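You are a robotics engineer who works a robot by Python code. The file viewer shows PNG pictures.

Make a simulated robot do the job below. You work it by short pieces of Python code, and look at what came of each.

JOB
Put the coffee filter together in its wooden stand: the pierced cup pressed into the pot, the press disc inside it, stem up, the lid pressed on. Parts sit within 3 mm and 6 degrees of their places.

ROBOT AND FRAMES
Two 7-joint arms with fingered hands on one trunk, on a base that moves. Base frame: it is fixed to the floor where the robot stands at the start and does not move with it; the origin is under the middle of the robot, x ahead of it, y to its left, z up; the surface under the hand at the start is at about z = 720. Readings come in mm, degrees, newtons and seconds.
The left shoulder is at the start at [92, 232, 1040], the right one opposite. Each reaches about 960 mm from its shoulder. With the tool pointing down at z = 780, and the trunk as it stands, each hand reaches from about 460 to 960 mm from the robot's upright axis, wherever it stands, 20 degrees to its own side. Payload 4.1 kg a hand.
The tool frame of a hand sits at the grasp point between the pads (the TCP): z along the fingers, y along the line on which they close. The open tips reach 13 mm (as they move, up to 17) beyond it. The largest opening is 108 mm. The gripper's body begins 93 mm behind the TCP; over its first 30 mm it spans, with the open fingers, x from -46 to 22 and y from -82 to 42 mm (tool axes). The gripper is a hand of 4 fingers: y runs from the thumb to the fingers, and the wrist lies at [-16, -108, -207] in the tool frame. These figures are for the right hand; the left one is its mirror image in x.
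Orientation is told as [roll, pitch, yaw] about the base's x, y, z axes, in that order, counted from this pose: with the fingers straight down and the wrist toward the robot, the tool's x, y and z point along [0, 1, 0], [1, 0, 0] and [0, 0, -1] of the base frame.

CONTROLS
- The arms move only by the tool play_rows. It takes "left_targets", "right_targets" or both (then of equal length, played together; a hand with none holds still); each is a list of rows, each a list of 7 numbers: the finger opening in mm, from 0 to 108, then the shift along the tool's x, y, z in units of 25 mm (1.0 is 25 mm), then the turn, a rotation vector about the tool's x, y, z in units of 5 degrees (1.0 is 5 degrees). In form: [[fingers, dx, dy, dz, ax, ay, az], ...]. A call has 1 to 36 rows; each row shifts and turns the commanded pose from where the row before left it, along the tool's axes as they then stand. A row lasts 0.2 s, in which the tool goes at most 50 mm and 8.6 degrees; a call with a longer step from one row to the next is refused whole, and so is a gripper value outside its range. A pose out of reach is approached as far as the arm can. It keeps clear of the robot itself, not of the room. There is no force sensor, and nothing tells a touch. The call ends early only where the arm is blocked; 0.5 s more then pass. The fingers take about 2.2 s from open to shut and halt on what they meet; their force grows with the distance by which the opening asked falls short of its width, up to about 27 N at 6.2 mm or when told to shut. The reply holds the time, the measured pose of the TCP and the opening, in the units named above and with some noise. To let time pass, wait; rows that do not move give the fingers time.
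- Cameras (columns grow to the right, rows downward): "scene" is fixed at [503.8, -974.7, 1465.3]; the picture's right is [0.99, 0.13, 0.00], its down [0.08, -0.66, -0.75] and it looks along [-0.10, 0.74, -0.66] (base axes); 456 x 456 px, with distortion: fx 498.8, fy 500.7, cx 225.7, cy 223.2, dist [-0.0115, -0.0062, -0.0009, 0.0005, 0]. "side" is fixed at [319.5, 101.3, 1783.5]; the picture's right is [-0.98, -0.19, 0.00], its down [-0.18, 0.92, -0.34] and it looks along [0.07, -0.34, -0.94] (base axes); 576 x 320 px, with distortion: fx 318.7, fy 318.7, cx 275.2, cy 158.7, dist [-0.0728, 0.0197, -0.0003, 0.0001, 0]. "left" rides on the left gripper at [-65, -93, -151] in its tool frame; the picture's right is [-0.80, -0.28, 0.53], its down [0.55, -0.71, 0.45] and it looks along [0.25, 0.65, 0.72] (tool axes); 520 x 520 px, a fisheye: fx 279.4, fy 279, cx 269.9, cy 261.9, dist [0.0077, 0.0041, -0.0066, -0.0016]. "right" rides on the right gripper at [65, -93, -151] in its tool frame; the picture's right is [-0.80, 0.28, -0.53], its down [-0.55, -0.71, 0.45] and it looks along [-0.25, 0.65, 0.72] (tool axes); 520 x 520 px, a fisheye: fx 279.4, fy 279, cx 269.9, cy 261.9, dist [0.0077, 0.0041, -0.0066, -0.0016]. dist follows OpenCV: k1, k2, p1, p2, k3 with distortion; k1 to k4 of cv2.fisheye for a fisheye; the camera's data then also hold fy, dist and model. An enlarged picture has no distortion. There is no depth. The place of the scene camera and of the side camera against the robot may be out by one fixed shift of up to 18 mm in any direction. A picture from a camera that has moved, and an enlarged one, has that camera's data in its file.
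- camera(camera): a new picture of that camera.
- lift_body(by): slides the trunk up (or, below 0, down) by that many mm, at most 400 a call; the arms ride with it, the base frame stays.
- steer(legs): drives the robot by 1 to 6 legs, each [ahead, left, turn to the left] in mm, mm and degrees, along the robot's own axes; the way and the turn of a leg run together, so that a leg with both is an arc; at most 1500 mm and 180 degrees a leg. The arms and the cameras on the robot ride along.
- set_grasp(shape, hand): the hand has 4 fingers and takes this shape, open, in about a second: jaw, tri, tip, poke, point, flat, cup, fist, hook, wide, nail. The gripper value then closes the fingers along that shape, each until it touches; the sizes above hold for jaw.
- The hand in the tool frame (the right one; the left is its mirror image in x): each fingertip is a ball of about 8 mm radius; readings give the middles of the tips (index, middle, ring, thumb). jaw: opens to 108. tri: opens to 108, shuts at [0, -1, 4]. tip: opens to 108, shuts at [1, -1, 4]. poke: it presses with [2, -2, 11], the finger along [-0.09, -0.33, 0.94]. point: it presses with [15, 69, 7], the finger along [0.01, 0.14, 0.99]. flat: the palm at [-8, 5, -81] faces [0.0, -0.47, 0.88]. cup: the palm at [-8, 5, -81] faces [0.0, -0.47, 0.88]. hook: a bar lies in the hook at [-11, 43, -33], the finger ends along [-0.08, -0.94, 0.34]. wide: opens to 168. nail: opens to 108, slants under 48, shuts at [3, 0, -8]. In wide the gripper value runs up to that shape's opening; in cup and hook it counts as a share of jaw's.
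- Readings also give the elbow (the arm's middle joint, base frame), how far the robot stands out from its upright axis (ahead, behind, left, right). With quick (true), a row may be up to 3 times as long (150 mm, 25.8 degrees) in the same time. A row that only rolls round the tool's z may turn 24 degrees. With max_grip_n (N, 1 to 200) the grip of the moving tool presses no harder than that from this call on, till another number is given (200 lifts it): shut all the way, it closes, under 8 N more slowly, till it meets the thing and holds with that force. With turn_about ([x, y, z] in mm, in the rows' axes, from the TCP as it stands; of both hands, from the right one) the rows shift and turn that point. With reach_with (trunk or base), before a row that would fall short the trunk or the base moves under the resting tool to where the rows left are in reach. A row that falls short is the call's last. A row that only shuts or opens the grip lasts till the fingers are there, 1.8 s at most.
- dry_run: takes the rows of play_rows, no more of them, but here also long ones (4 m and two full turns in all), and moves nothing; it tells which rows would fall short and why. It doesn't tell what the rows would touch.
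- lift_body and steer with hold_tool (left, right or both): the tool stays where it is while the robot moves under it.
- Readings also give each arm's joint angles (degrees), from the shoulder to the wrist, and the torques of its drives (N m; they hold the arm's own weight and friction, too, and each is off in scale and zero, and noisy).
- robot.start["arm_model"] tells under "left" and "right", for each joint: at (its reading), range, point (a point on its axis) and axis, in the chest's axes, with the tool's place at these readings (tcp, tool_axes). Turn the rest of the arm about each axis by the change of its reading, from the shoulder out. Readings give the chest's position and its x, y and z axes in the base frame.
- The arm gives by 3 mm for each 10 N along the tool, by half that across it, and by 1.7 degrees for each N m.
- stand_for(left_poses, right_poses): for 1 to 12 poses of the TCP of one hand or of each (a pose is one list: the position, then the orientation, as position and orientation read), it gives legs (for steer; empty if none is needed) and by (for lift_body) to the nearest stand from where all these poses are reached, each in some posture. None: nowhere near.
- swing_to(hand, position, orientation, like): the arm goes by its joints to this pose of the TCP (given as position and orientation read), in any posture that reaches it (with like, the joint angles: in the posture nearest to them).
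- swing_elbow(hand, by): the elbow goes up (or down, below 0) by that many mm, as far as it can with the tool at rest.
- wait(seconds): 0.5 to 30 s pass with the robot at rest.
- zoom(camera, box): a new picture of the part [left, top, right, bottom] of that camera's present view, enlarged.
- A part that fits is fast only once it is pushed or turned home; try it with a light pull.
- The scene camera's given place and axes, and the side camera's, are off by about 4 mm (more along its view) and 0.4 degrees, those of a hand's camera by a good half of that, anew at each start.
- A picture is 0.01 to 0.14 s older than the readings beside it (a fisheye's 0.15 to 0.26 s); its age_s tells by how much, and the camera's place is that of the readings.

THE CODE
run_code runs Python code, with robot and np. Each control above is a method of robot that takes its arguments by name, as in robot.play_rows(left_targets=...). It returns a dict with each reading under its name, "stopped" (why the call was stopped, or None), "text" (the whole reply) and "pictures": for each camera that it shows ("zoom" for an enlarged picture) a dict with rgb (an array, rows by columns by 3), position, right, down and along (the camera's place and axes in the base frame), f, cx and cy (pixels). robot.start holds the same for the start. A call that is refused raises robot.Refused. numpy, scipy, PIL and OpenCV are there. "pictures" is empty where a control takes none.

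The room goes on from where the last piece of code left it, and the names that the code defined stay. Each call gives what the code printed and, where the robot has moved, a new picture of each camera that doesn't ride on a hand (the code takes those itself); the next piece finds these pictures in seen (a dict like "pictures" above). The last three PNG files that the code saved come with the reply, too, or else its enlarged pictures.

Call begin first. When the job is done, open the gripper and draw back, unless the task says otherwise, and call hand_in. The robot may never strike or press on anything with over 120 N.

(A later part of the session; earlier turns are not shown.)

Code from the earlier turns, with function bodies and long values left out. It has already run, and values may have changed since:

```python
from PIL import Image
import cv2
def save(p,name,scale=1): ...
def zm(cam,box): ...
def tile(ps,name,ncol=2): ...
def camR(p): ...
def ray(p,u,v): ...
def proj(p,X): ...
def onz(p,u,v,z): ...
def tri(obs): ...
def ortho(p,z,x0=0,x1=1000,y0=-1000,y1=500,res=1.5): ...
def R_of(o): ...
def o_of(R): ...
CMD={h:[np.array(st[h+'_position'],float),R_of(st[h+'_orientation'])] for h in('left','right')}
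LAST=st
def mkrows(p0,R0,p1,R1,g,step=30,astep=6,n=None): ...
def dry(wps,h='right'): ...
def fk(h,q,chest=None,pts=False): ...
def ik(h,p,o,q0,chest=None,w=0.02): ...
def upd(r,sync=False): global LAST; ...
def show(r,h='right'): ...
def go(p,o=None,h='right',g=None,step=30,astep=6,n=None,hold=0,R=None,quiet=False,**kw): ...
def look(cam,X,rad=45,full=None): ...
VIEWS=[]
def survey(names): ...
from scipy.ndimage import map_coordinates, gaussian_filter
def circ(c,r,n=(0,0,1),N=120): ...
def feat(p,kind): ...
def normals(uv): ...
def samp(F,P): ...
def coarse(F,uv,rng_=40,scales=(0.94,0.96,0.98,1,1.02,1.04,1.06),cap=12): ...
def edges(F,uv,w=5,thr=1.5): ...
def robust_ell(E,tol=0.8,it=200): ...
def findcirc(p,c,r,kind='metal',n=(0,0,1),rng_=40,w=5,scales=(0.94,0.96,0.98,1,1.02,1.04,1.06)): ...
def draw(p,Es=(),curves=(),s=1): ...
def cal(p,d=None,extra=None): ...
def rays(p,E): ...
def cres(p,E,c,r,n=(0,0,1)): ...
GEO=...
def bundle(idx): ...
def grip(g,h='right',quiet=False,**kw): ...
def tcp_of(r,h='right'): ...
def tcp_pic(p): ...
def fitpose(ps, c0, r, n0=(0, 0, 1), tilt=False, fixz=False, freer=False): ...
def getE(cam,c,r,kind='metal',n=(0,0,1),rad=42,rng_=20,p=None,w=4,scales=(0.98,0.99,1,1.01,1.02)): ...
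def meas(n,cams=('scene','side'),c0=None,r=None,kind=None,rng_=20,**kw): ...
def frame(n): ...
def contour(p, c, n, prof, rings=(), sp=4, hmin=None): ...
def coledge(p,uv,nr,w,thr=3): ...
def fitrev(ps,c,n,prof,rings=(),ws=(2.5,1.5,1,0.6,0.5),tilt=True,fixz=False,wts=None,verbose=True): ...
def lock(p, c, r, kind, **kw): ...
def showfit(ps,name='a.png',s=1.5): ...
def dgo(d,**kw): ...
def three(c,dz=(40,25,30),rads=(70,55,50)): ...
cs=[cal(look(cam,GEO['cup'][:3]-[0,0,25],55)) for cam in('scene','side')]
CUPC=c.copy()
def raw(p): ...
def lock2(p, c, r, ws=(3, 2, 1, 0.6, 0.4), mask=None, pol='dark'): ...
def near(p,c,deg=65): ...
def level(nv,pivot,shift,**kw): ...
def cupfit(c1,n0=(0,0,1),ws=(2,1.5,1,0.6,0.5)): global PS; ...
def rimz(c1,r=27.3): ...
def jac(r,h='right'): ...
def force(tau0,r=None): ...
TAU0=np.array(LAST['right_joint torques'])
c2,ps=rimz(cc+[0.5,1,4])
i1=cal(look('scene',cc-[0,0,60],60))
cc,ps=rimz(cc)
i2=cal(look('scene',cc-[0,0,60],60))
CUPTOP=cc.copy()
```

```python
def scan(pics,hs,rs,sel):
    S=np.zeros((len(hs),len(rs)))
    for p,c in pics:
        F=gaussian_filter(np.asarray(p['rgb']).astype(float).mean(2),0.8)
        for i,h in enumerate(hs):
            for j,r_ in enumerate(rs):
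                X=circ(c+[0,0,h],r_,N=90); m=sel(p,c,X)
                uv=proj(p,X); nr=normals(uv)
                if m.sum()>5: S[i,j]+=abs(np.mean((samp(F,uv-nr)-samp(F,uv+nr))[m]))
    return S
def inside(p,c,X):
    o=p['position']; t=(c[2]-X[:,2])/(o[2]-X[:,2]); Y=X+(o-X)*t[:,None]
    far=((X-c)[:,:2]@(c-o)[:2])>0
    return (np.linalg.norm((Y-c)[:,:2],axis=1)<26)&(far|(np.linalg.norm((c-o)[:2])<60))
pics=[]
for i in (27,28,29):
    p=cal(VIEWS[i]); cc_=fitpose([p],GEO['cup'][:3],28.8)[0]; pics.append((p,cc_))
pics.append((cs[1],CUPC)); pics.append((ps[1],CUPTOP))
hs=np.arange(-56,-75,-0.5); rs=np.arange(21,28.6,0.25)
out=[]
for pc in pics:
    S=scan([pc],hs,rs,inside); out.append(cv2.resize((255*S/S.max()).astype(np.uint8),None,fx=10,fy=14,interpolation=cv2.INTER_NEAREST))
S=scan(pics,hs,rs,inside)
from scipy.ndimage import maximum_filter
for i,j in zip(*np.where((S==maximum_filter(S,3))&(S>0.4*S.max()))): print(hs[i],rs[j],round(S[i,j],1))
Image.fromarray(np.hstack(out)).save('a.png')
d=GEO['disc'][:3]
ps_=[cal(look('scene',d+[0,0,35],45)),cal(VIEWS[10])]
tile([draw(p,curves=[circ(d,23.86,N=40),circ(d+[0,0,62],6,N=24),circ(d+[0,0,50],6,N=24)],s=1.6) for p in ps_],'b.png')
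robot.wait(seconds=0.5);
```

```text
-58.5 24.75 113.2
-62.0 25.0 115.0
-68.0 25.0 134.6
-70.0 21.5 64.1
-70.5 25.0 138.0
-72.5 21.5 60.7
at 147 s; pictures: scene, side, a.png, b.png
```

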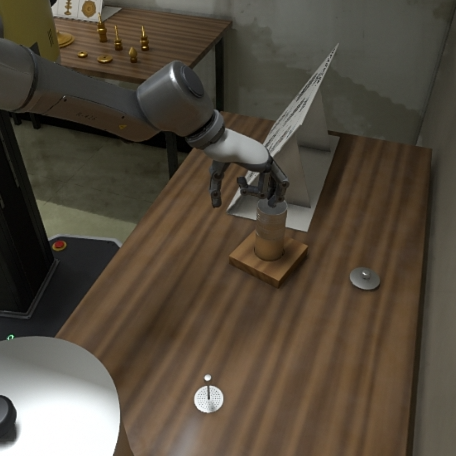

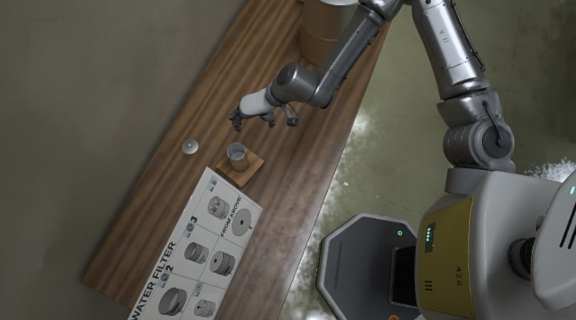

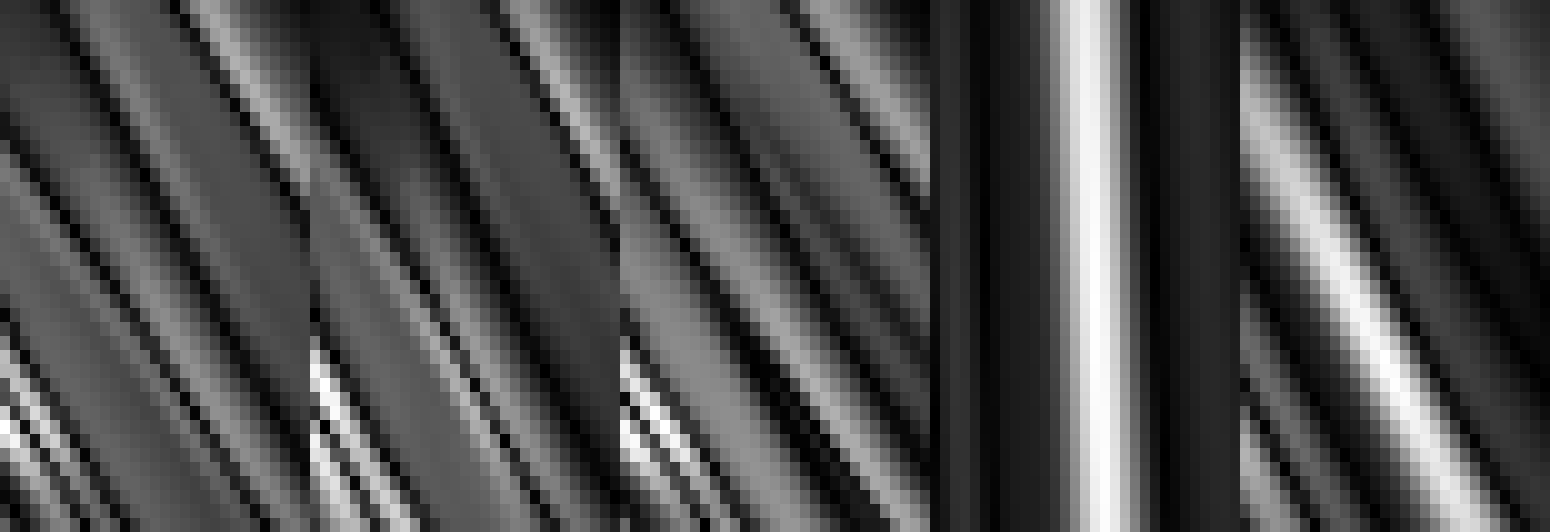

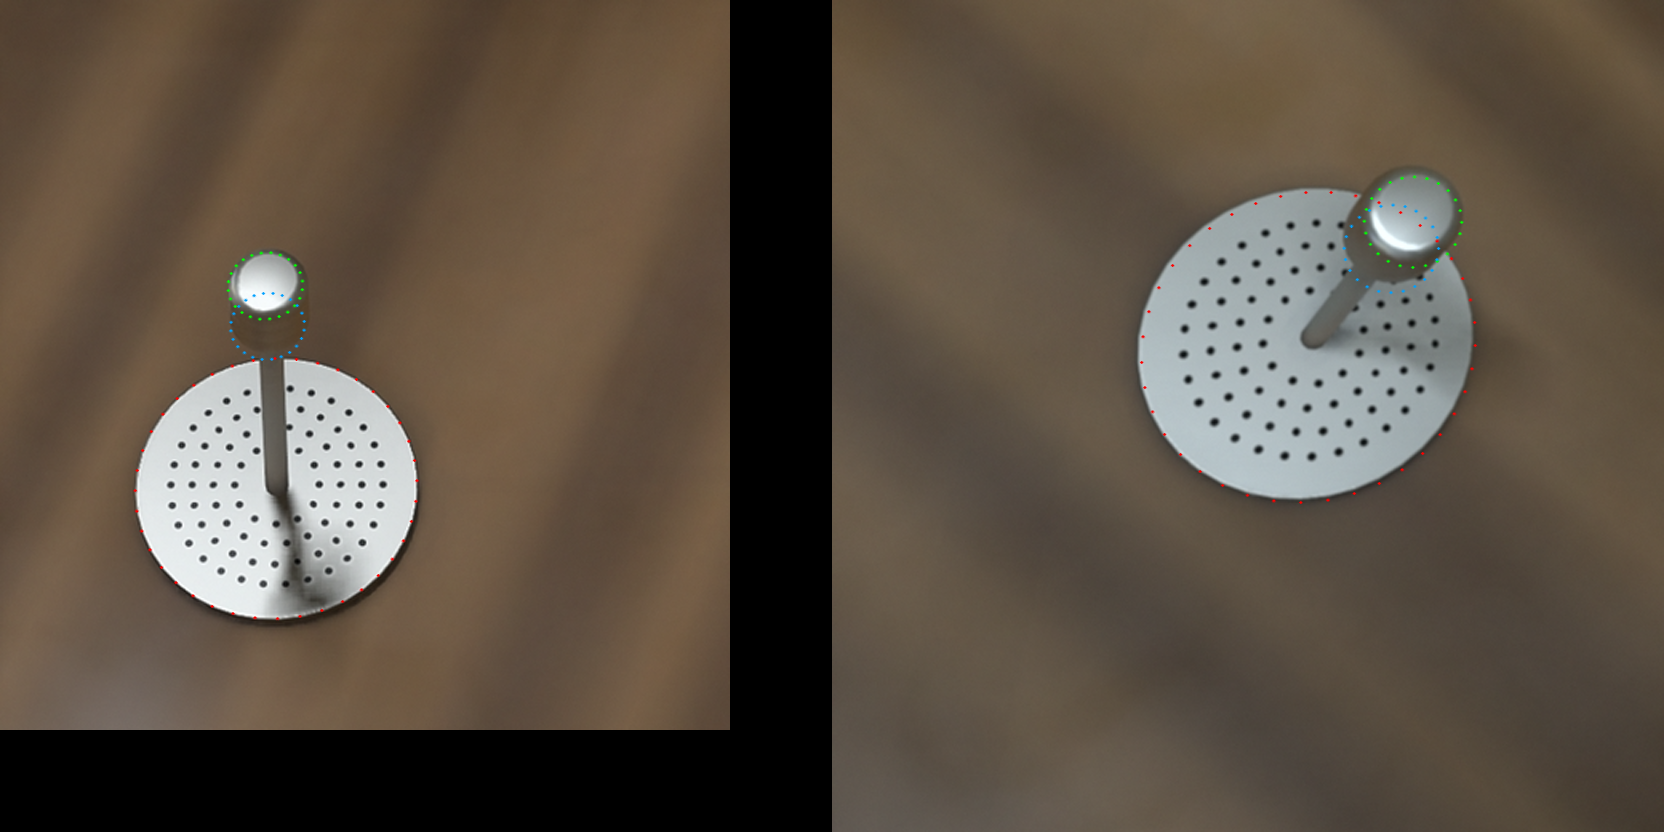

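```python
go([470,-480,900],[0,0,0])
def gridpic(cam,xplane,rad=50):
    tp,tR=tcp_of(LAST); p=cal(look(cam,tp+[0,0,15],rad))
    im=draw(p,s=1.8); s=1.8
    for z in range(-40,21,10):
        uv=(proj(p,[tp+tR@np.array([xplane,y,z]) for y in(-50,50)])+.5)*s
        cv2.line(im,tuple(uv[0].astype(int)),tuple(uv[1].astype(int)),(255,255,0) if z==0 else (0,200,200),1)
    for y in range(-50,51,10):
        uv=(proj(p,[tp+tR@np.array([xplane,y,z]) for z in(-40,20)])+.5)*s
        cv2.line(im,tuple(uv[0].astype(int)),tuple(uv[1].astype(int)),(255,255,0) if y==0 else (0,200,200),1)
    return im
go([470,-480,900],[35,0,0],hold=1)
grip(12); i1=gridpic('scene',-18)
r=robot.set_grasp(shape='tip',hand='right'); grip(12); i2=gridpic('scene',-8)
tile([i1,i2],'a.png')
```

```text
t 149.0 stopped None right [470.9, -482.2, 899.5] [0.0, 0.0, 0.0] open 81.3 q [93.6, 94.1, -123.9, 115.0, 47.7, -26.7, 69.0]
   err [ 0.9 -2.2 -0.5]
t 150.6 stopped None right [470.5, -479.2, 897.8] [35.0, 0.1, -0.1] open 81.3 q [70.0, 94.4, -91.0, 95.2, 147.3, -26.2, -10.3]
   err [ 0.5  0.8 -2.2]
grip 12 -> 9.9 [[9.3, 14.7, 3.6], [-10.0, 12.7, 3.6], [-27.7, -8.1, -60.9], [0.4, -14.2, 3.8]] [470.3, -479.0, 898.0] None
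grip 12 -> 10.1 [[1.2, 12.8, 4.7], [-8.6, -5.2, -50.8], [-27.7, -8.1, -60.9], [0.6, -15.5, 3.0]] [470.3, -479.0, 898.0] None
at 156 s; pictures: scene, side, a.png
```

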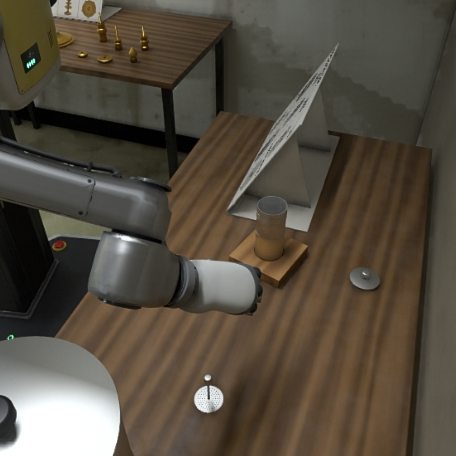

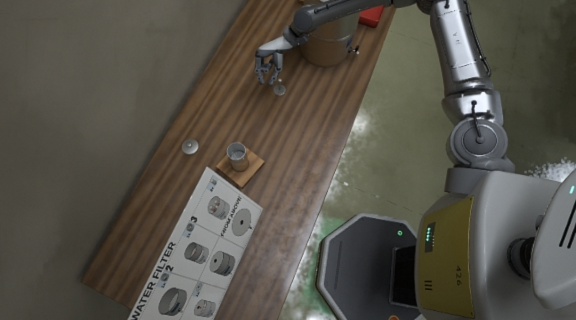

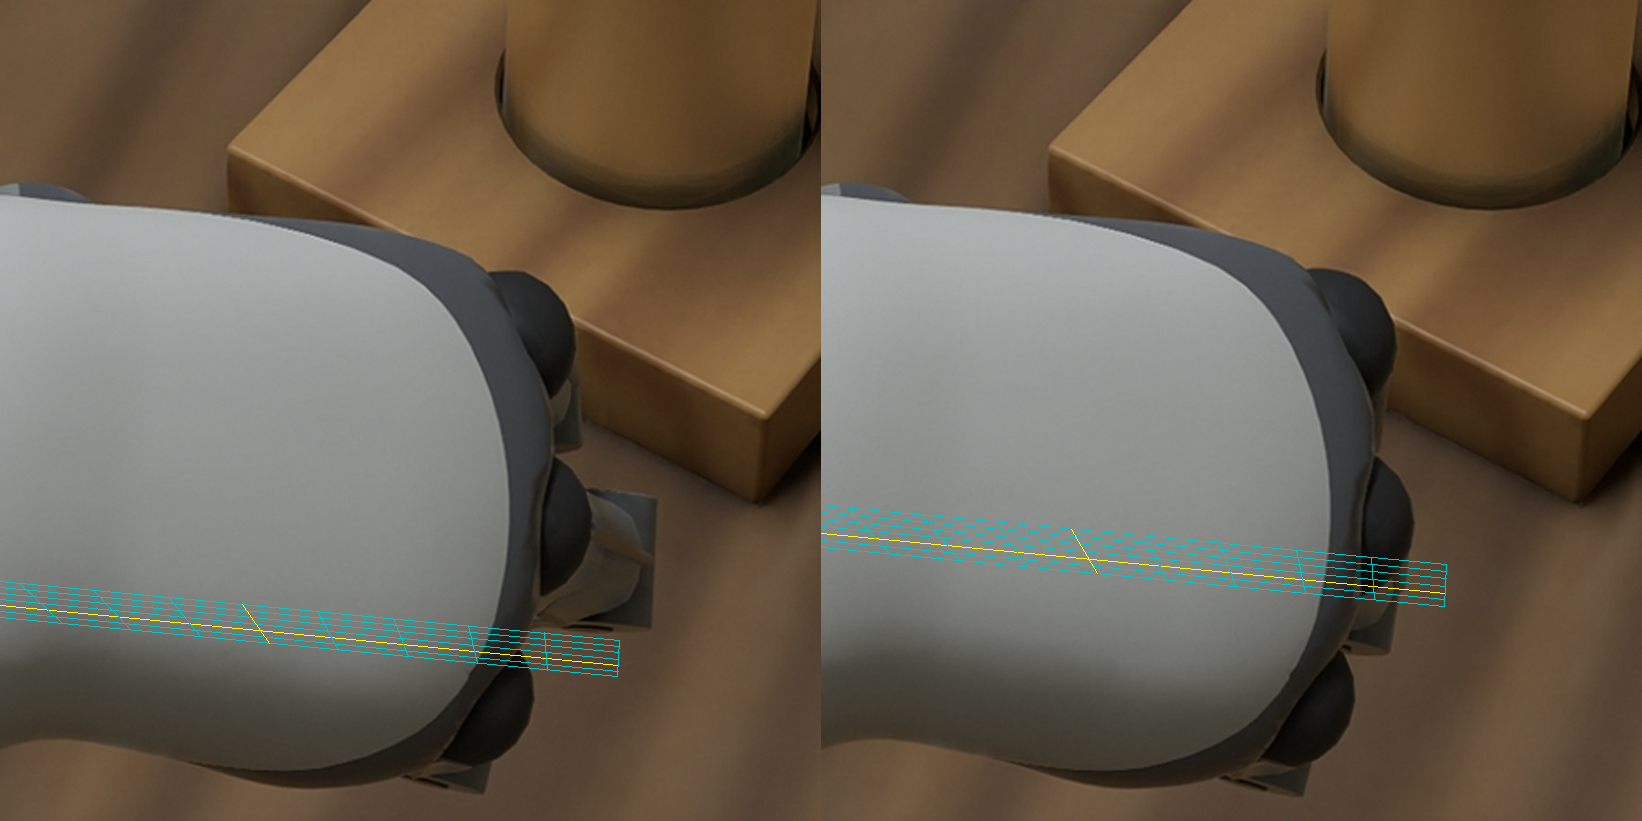

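```python
i2=gridpic('side',1,45)
r=robot.set_grasp(shape='nail',hand='right'); grip(12); i3=gridpic('side',2,45)
r=robot.set_grasp(shape='tri',hand='right'); grip(12); i1=gridpic('side',9,45)
tile([i1,i2,i3],'a.png',1)
go([470,-480,900],[0,0,0],hold=1)
```

```text
grip 12 -> 12.5 [[2.4, 12.3, -8.7], [-8.5, -4.2, -50.5], [-27.2, -9.5, -59.8], [0.5, -13.8, -9.4]] [470.3, -479.0, 898.0] None
grip 12 -> 11.8 [[9.4, 12.7, 4.5], [-9.0, 11.3, 3.1], [-27.7, -7.6, -61.7], [0.9, -8.8, 1.8]] [470.3, -479.0, 898.0] None
t 164.6 stopped None right [470.5, -479.5, 900.0] [-0.2, -0.1, -0.1] open 11.0 q [88.6, 94.7, -117.5, 115.6, 48.1, -28.6, 67.7]
   err [0.5 0.5 0. ]
at 165 s; pictures: scene, side, a.png
```

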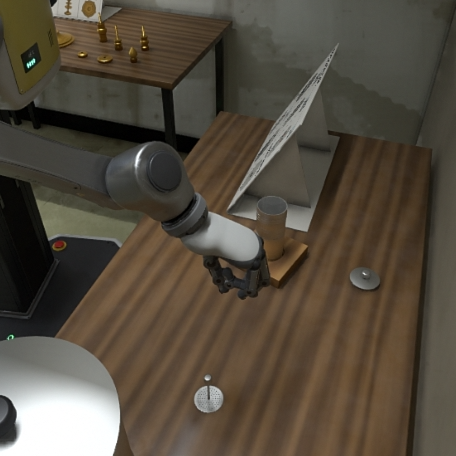

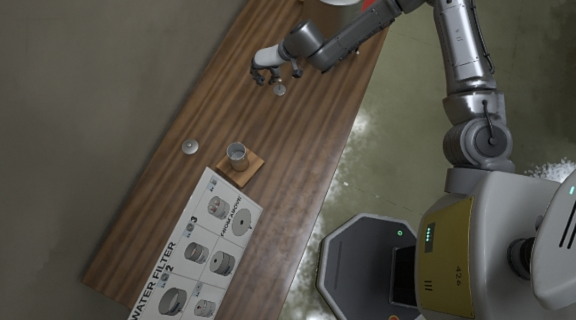

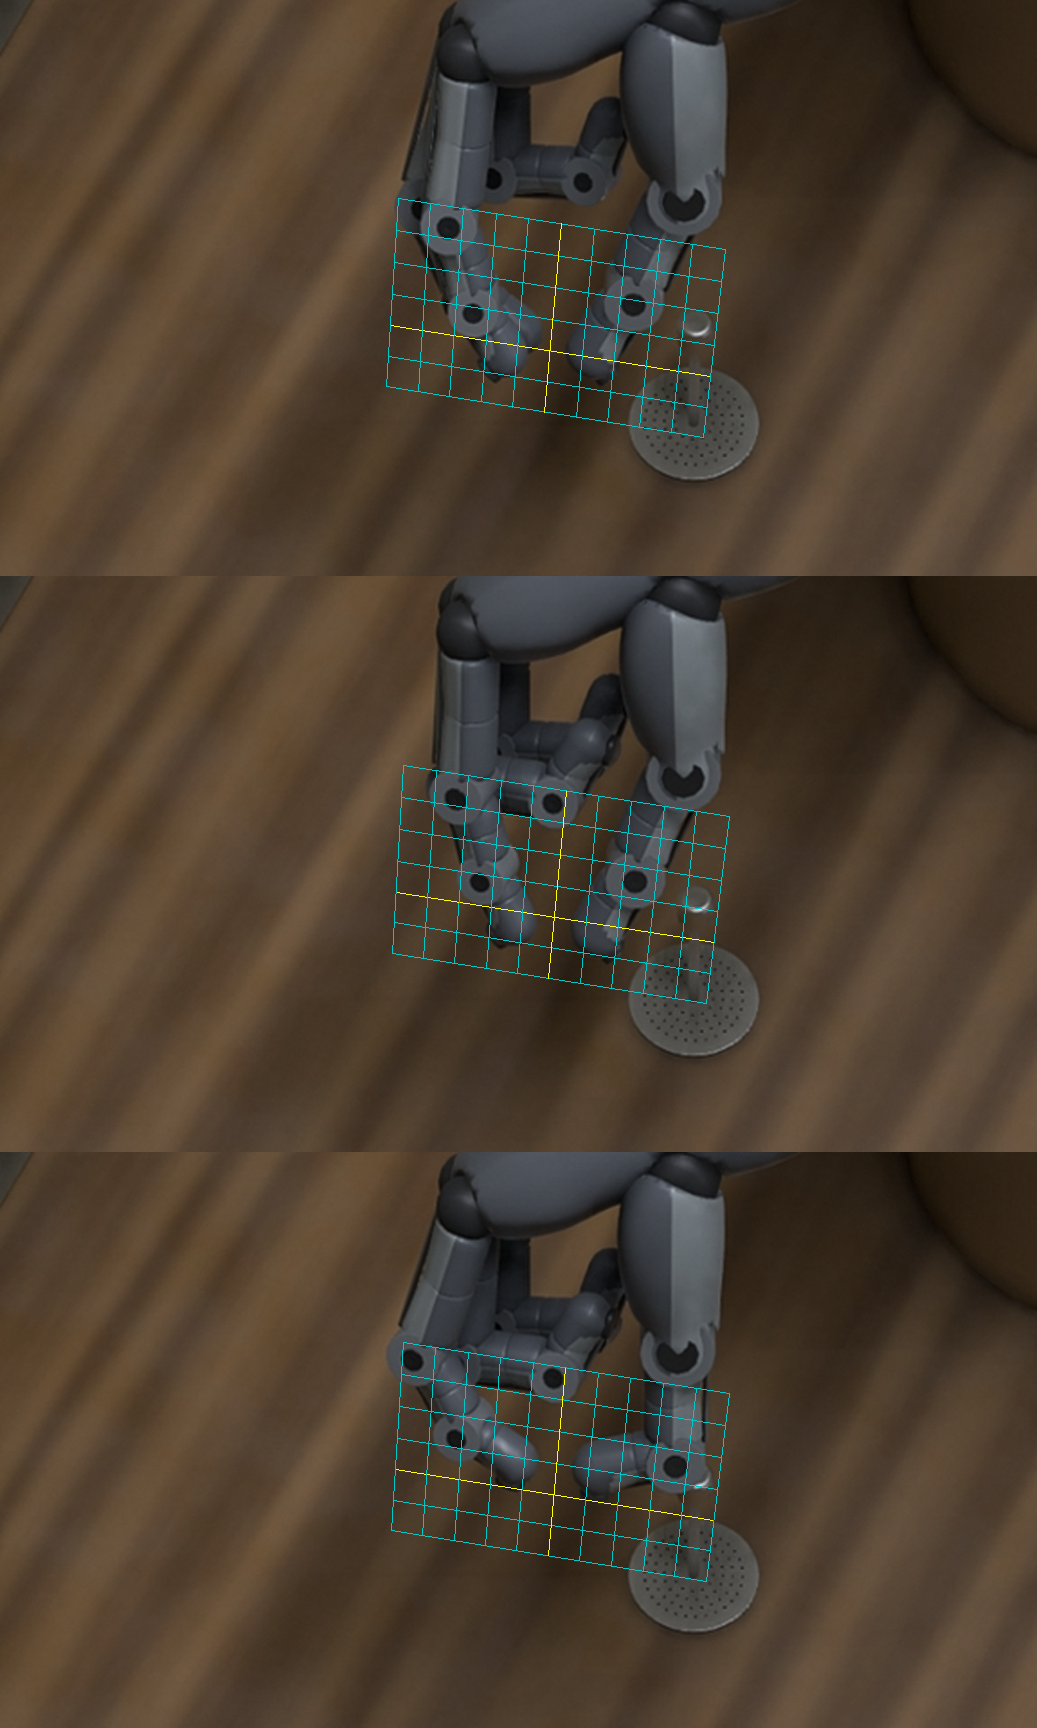

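```python
grip(34)
c,nn,ps=meas('disc'); d=c
go([d[0]-1.5,d[1],850],[0,0,0],step=20); go([d[0]-1.5,d[1],812],step=10,hold=2)
DISC=[(0,23.86),(-2,23.86),(50,6.3),(62.3,6.3),(63.7,5)]
def disc_tool(d):
    p=cal(look('right',d+[0,0,28],50)); q=getE(None,d,23.8,p=p,rng_=16); c,n,rr,e=fitpose([q],d,23.8,fixz=True)
    tp,tR=tcp_pic(raw(p)); print('disc',c,e,len(q['E']),'knob top in tool',tR.T@(c+[0,0,63.7]-tp)); return q,c,tp
q,c,tp=disc_tool(d)
tile([draw(q,[q['E']],s=1.5),draw(look('scene',d+[0,0,55],50),s=1.5)],'a.png')
```

```text
grip 34 -> 30.6 [[9.7, 25.6, 4.8], [-9.8, 24.8, 4.2], [-26.4, -7.7, -59.9], [-2.5, -24.9, 4.0]] [470.3, -479.8, 899.7] None
disc ('scene', 'side') [ 440.72 -566.68  724.64]  23.86 0.1 [118, 118]
t 167.2 stopped None right [439.0, -567.9, 849.1] [0.0, -0.1, 0.0] open 30.6 q [79.7, 97.9, -119.0, 107.1, 46.8, -15.2, 62.2]
   err [-0.2 -1.2 -0.9]
t 168.6 stopped None right [440.8, -565.1, 811.0] [-0.1, -0.1, 0.0] open 30.6 q [68.2, 94.8, -111.6, 103.3, 34.9, -12.8, 72.8]
   err [ 1.6  1.6 -1. ]
disc [ 439.9 -567.   724.6] 0.0810808664305072 110 knob top in tool [-1.1 -0.2 23.7]
at 169 s; pictures: scene, side, a.png
```

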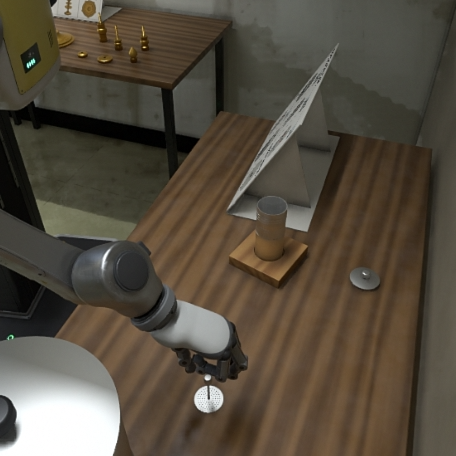

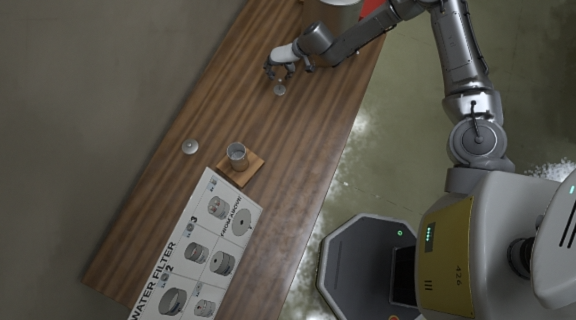

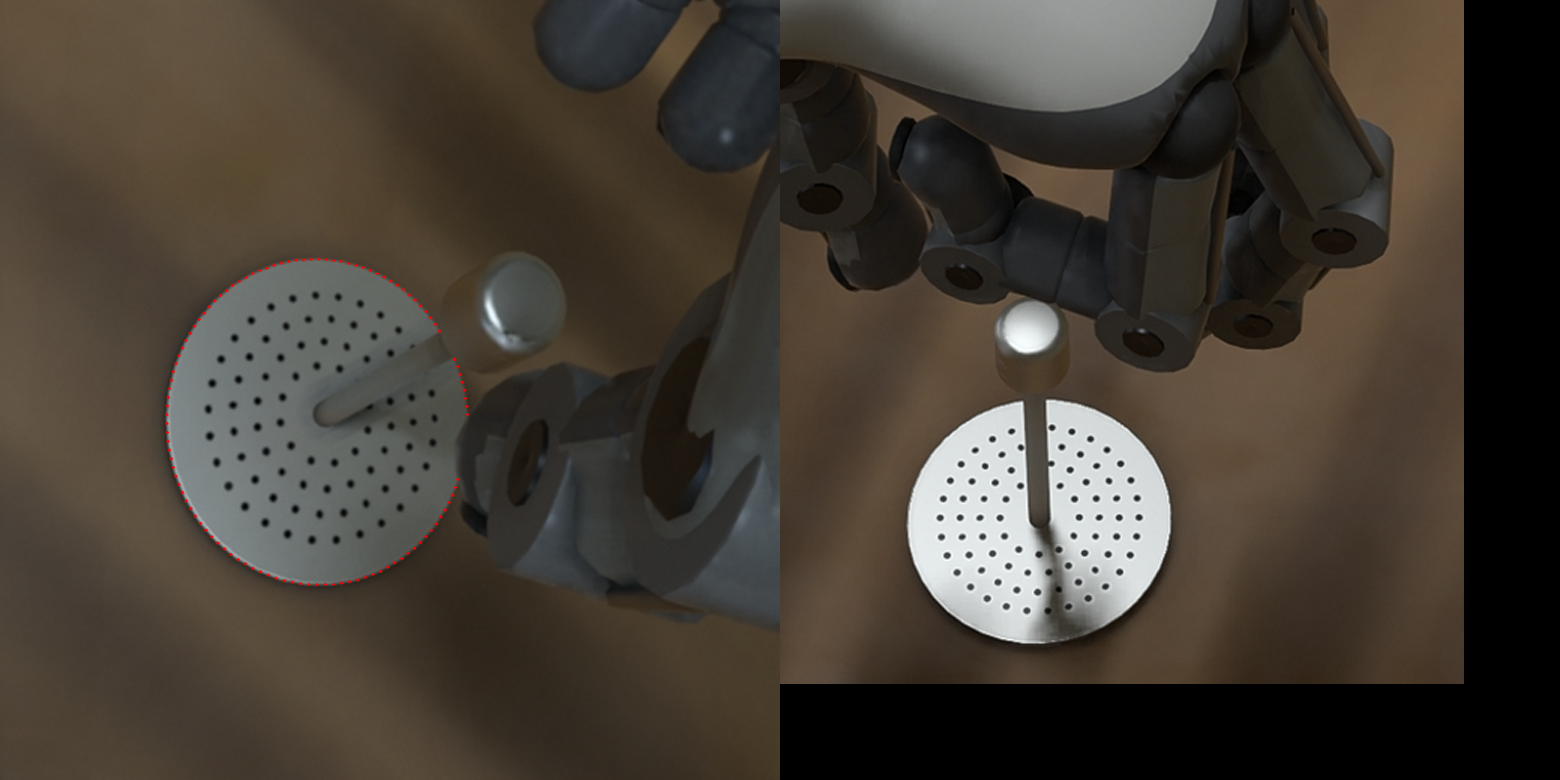

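```python
MP=np.array([65.6,-92.6,-151.6])
dgo([-2,-0.6,-24],step=6,hold=2)
grip(20)
q,c,tp=disc_tool(d)
tp,tR=tcp_of(LAST); tips=np.array([tp+tR@np.array(t) for t in LAST['right_fingertips']])
kn=[circ(d+[0,0,62.3],6.3,N=24),circ(d+[0,0,50],6.3,N=24)]
pd=cal(look('side',d+[0,0,55],30)); ph=cal(look('right',d+[0,0,58],28)); pS=cal(look('scene',d+[0,0,55],30))
tile([draw(ph,s=1.5),draw(pS,s=1.5)],'a.png'); Image.fromarray(draw(pd,curves=kn+[tips],s=2.6)).save('b.png')
```

```text
t 170.0 stopped None right [437.6, -567.2, 786.8] [-0.1, -0.1, -0.1] open 30.6 q [59.9, 93.2, -105.3, 100.8, 28.1, -11.7, 78.1]
   err [ 0.4  0.1 -1.2]
grip 20 -> 20.3 [[10.1, 17.0, 5.3], [-8.6, 17.6, 3.8], [-26.4, -7.7, -59.9], [-0.8, -18.6, 3.5]] [437.6, -567.2, 786.9] None
disc [ 441.2 -567.3  724.6] 0.1285071208445874 94 knob top in tool [ 0.5  3.7 -1.1]
at 171 s; pictures: scene, side, a.png, b.png
```

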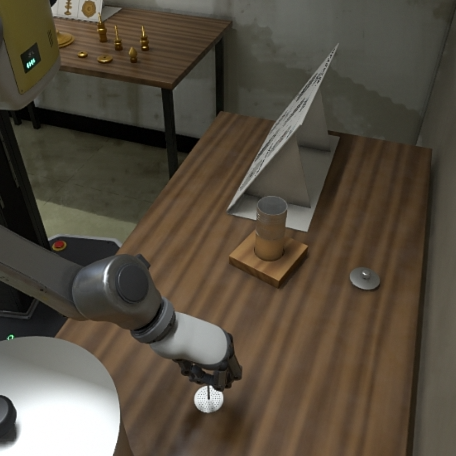

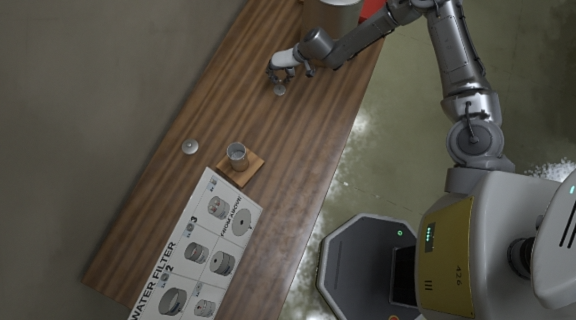

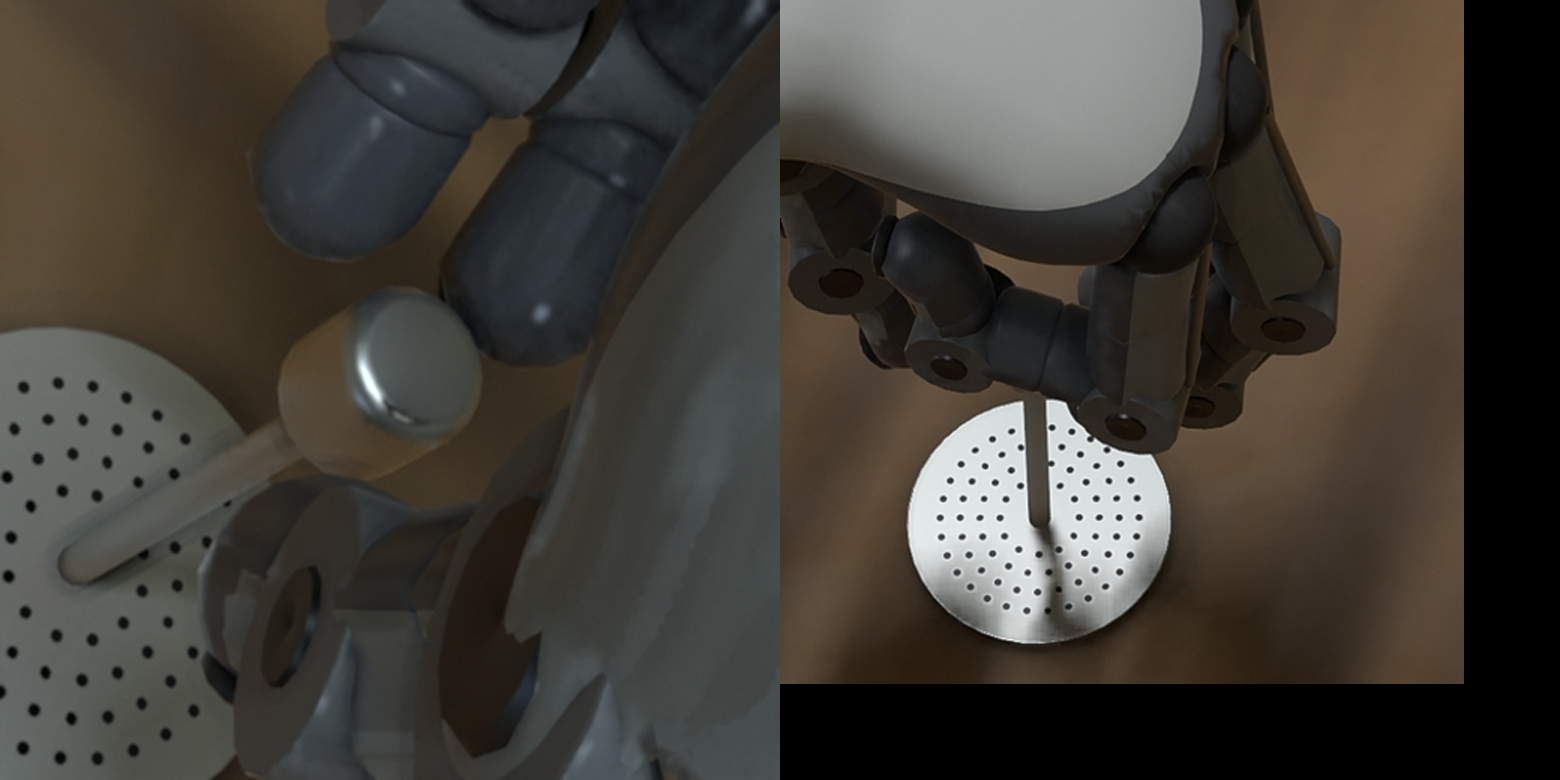

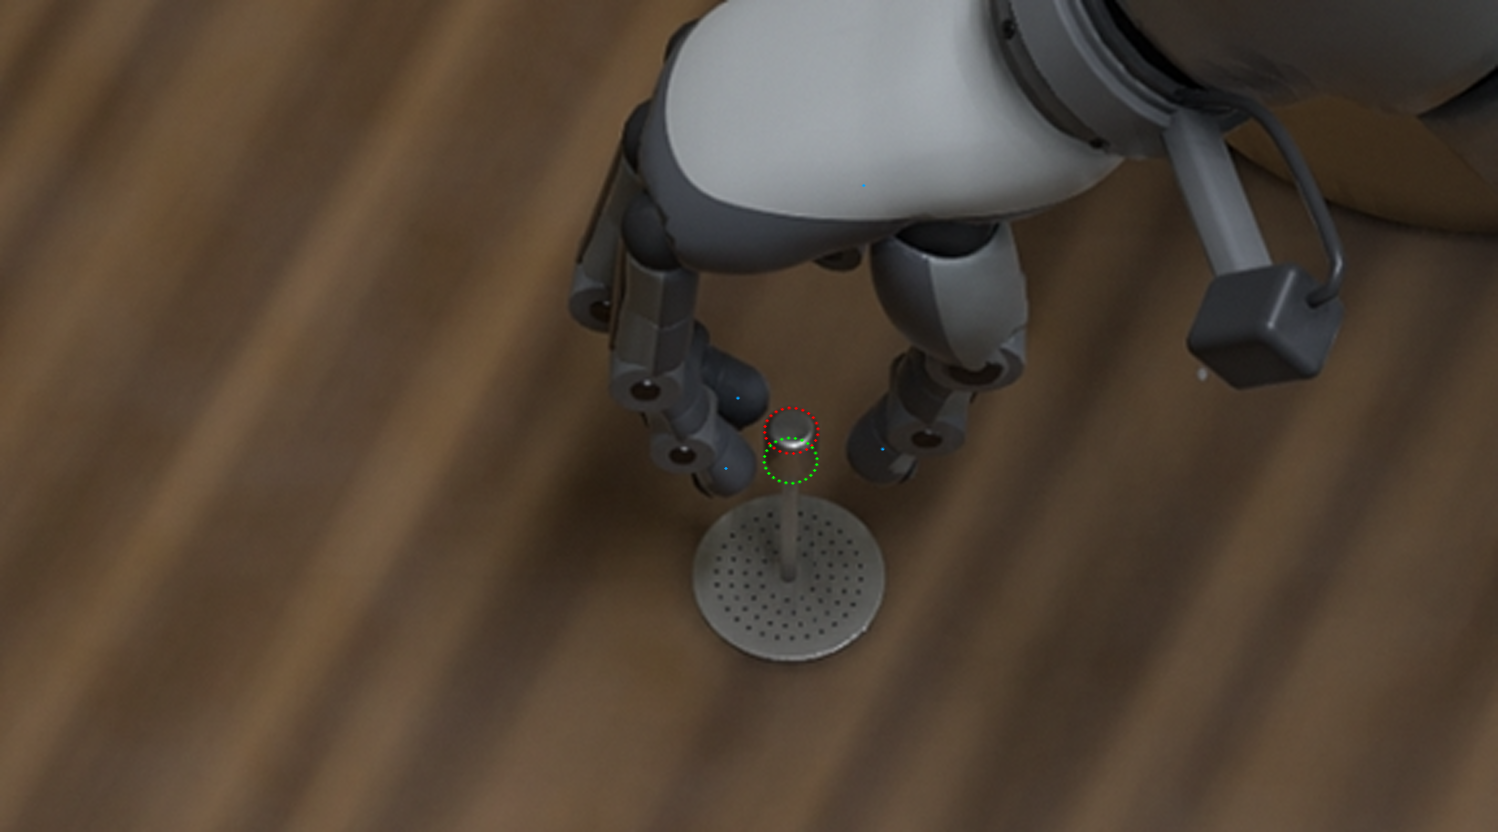

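```python
dgo([2,0,0],n=1,hold=2)
grip(0,max_grip_n=7)
r=robot.wait(seconds=1.0); upd(r); print(r['right_opening'],r['right_fingertips'])
ph0=cal(look('right',d+[0,0,35],48))
dgo([0,0,20],step=5,hold=2); print(LAST['right_opening'],LAST['right_fingertips'])
d1=d+[0,0,20]
ph=cal(look('right',d1+[0,0,35],48)); pd=cal(look('side',d1+[0,0,35],40)); pS=cal(look('scene',d1+[0,0,35],45))
tile([draw(ph0,s=1.3),draw(ph,s=1.3),draw(pS,s=1.3),draw(pd,s=1.3)],'a.png')
```

```text
t 171.8 stopped None right [438.2, -567.3, 785.8] [-0.1, -0.1, 0.0] open 19.7 q [60.1, 93.1, -105.4, 100.7, 28.2, -11.7, 78.0]
   err [-1.  -0.  -2.2]
grip 0 -> 5.7 [[10.2, 7.8, 4.1], [-10.0, 9.3, 4.2], [-26.2, -6.8, -64.5], [0.9, -10.8, 3.6]] [439.1, -567.4, 786.8] None
4.6 [[10.2, 7.8, 4.1], [-10.0, 9.3, 4.2], [-26.5, -4.7, -70.5], [0.9, -10.8, 3.6]]
t 176.0 stopped None right [438.6, -566.3, 807.3] [-0.1, -0.1, 0.0] open 3.5 q [66.0, 94.8, -109.8, 102.9, 33.7, -12.5, 73.5]
   err [-0.6  1.  -0.7]
3.5 [[9.3, 6.5, 4.0], [-8.9, 10.0, 3.6], [-27.5, -4.9, -70.6], [0.9, -10.8, 3.6]]
at 176 s; pictures: scene, side, a.png
```

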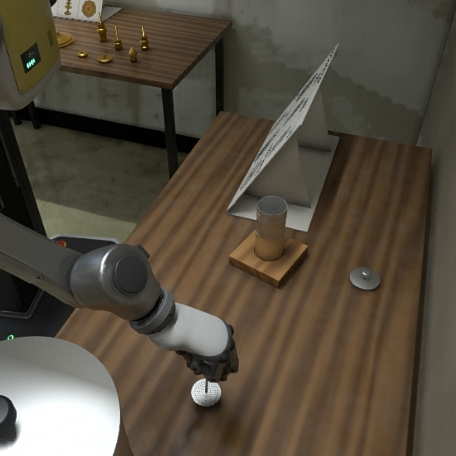

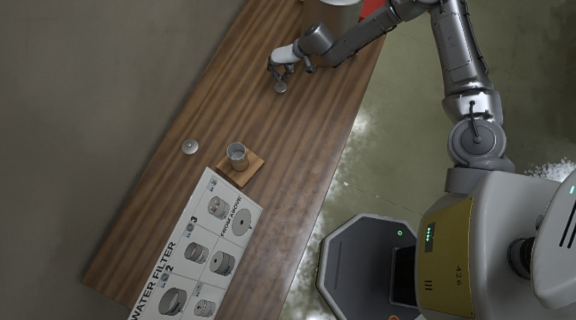

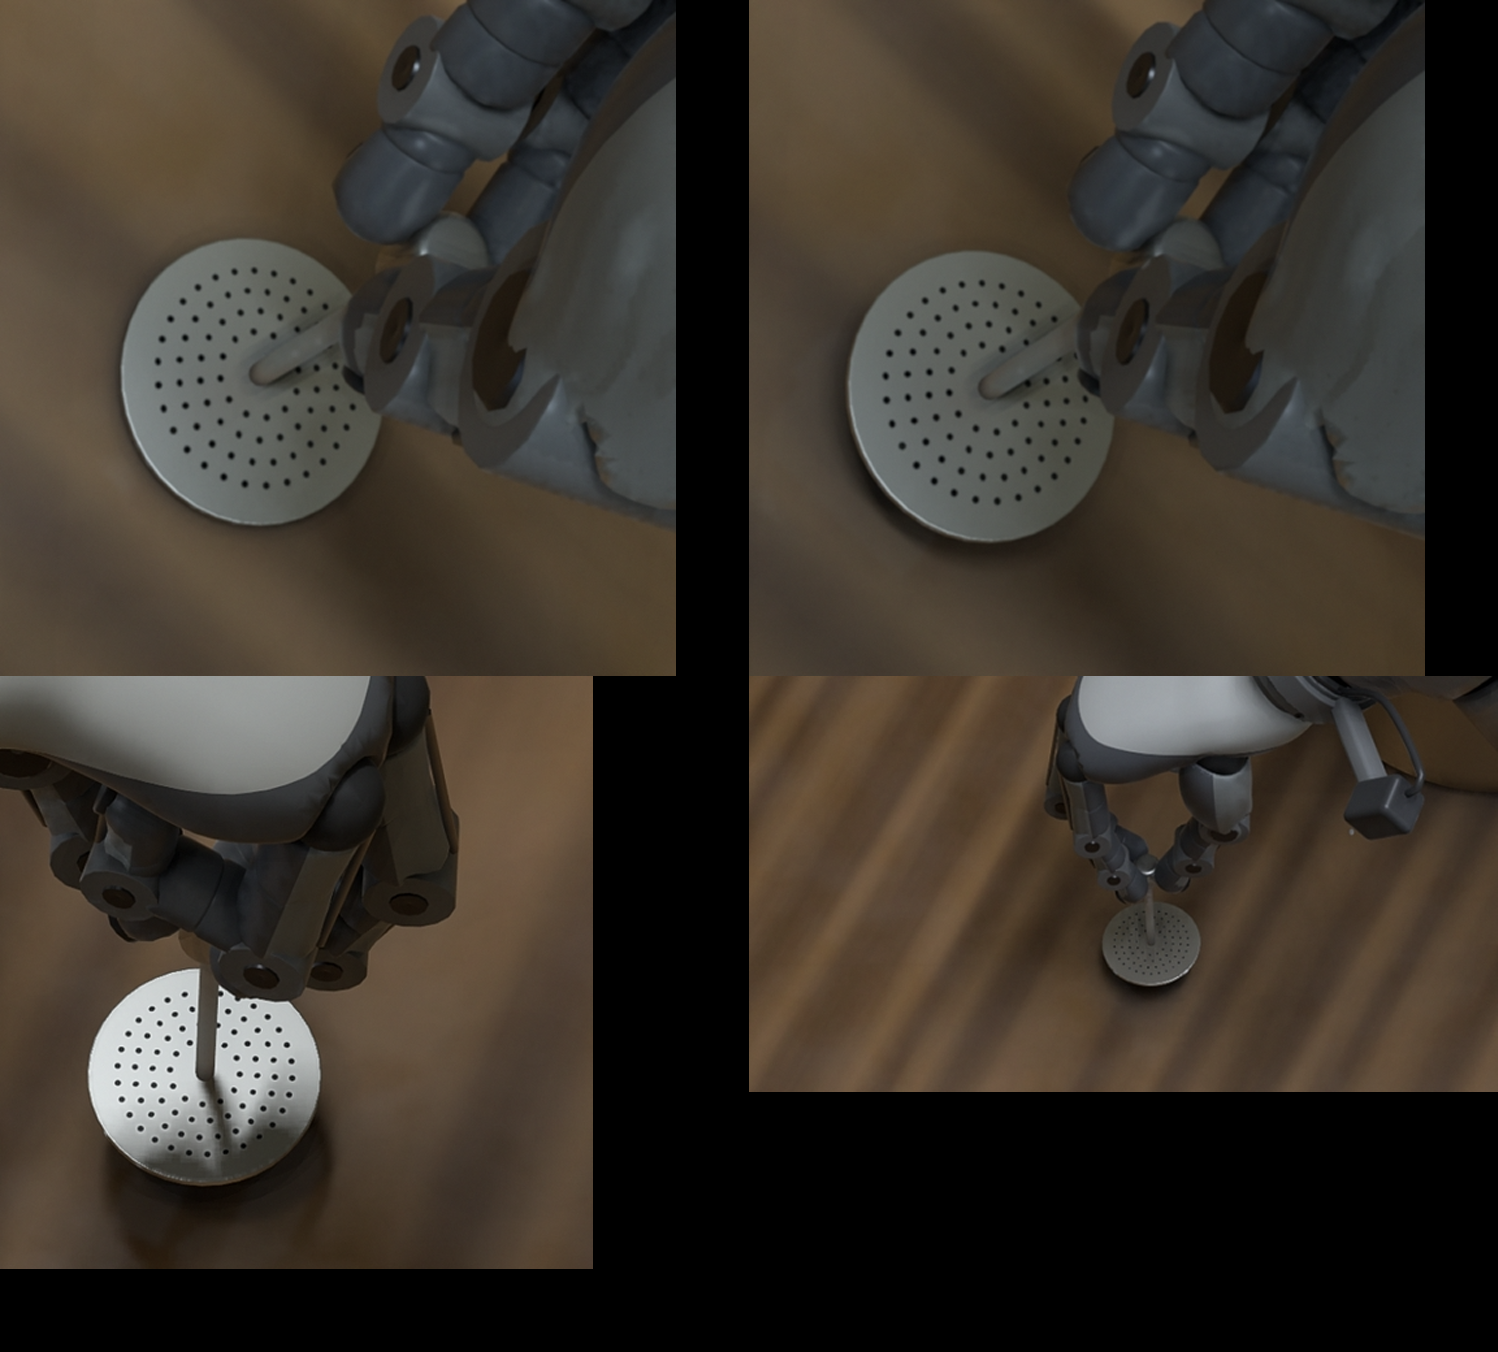

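```python
def discfit(d1,n0=(0,0,1),cams=('right','scene','side'),rng_=24):
    out={}
    for cam in cams:
        p=cal(look(cam,d1+[0,0,10],36)); out[cam]=getE(None,d1,23.8,p=p,n=n0,rng_=rng_)
        c,n,rr,e=fitpose([out[cam]],d1,23.8,n0,tilt=True)
        out[cam]=getE(None,c,23.8,p=p,n=n,rng_=0,w=3)
    res={}
    for key in (['right'],['scene','side']):
        if all(k in out for k in key):
            c,n,rr,e=fitpose([out[k] for k in key],d1,23.8,n0,tilt=True); res[key[0]]=(c,n)
            with np.printoptions(precision=2): print('  ',key,c,'tilt',n[:2]*57.3,round(e,2),[len(out[k]['E']) for k in key])
    if 'right' in out:
        tp,tR=tcp_pic(raw(out['right'])); c,n=res['right']
        with np.printoptions(precision=2): print('   in tool',tR.T@(c-tp),tR.T@n*57.3)
    return res,out
res,out=discfit(d1+[-4,0,0])
r=robot.wait(seconds=4); upd(r); print(r['right_opening'],r['right_fingertips'])
res,out=discfit(res['scene'][0],res['scene'][1])
tile([draw(p,[p['E']]) for p in out.values()],'a.png',3)
```

```text
['right'] [ 437.88 -566.96  745.98] tilt [2.43 0.46] 0.03 [105]
   ['scene', 'side'] [ 436.98 -566.55  744.35] tilt [2.93 0.29] 0.18 [103, 120]
   in tool [ 0.01 -1.21 61.49] [  0.57   2.48 -57.24]
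4.1 [[9.9, 6.7, 4.1], [-8.9, 10.0, 3.6], [-27.5, -4.9, -70.6], [0.9, -10.8, 3.6]]
   ['right'] [ 438.15 -567.26  745.64] tilt [2.12 0.89] 0.03 [104]
   ['scene', 'side'] [ 437.78 -567.58  744.78] tilt [2.02 1.31] 0.2 [104, 113]
   in tool [-0.3  -0.93 61.71] [  1.01   2.17 -57.25]
at 180 s; pictures: scene, side, a.png
```

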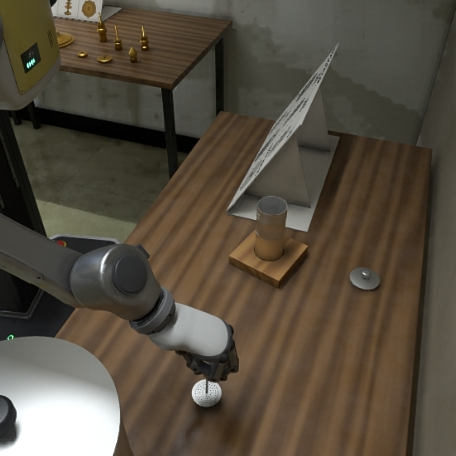

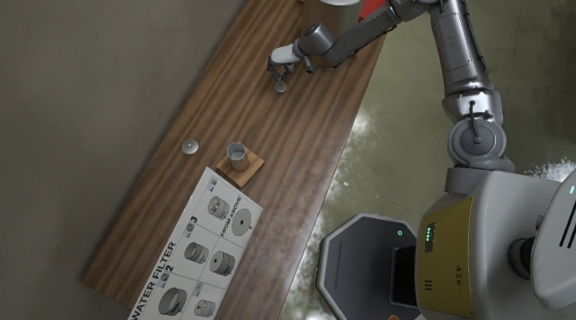

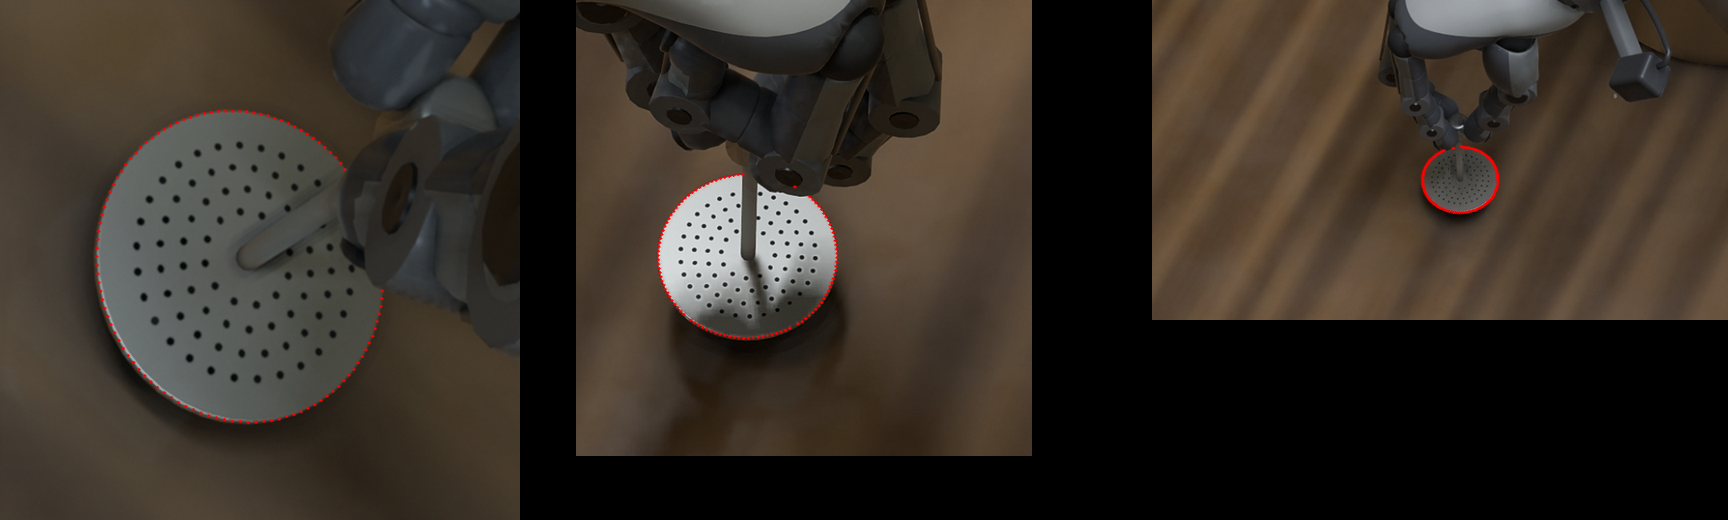

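```python
dgo([0,0,70],step=15); go([500,-330,955],[0,0,10],step=20); print(LAST['right_opening'],LAST['right_fingertips'])
go([518.5,-236.5,955],step=15,hold=2)
tp,tR=tcp_of(LAST)
res,out=discfit(tp+tR@np.array([-0.3,-0.9,62]),tR@np.array([1,2.2,-57.3]))
print(CUPTOP)
tile([draw(p,[p['E']],curves=[circ(CUPTOP,27.3,N=40)]) for p in out.values()],'a.png',3)
```

```text
t 181.5 stopped None right [439.2, -565.1, 877.4] [0.0, -0.1, 0.0] open 3.9 q [87.0, 99.8, -121.9, 109.5, 56.2, -18.6, 53.8]
   err [-0.   2.2 -0.6]
t 184.8 stopped None right [498.9, -329.9, 954.2] [-0.1, 0.2, 9.8] open 4.0 q [96.1, 84.4, -111.8, 122.4, 54.5, -39.0, 68.1]
   err [-1.1  0.1 -0.8]
4.0 [[9.9, 6.7, 4.1], [-10.0, 10.0, 3.2], [-27.5, -4.9, -70.6], [0.9, -10.8, 3.6]]
t 187.8 stopped None right [518.3, -237.9, 954.6] [-0.1, 0.2, 9.8] open 4.0 q [96.9, 73.1, -108.4, 122.1, 52.1, -46.0, 79.1]
   err [-0.2 -1.4 -0.4]
   ['right'] [ 517.72 -238.16  892.82] tilt [1.5  1.39] 0.04 [96]
   ['scene', 'side'] [ 517.84 -238.13  892.57] tilt [2.07 0.81] 0.25 [119, 85]
   in tool [-0.77 -0.5  62.4 ] [  1.19   1.53 -57.27]
[ 518.1 -236.4  867.7]
at 188 s; pictures: scene, side, a.png
```

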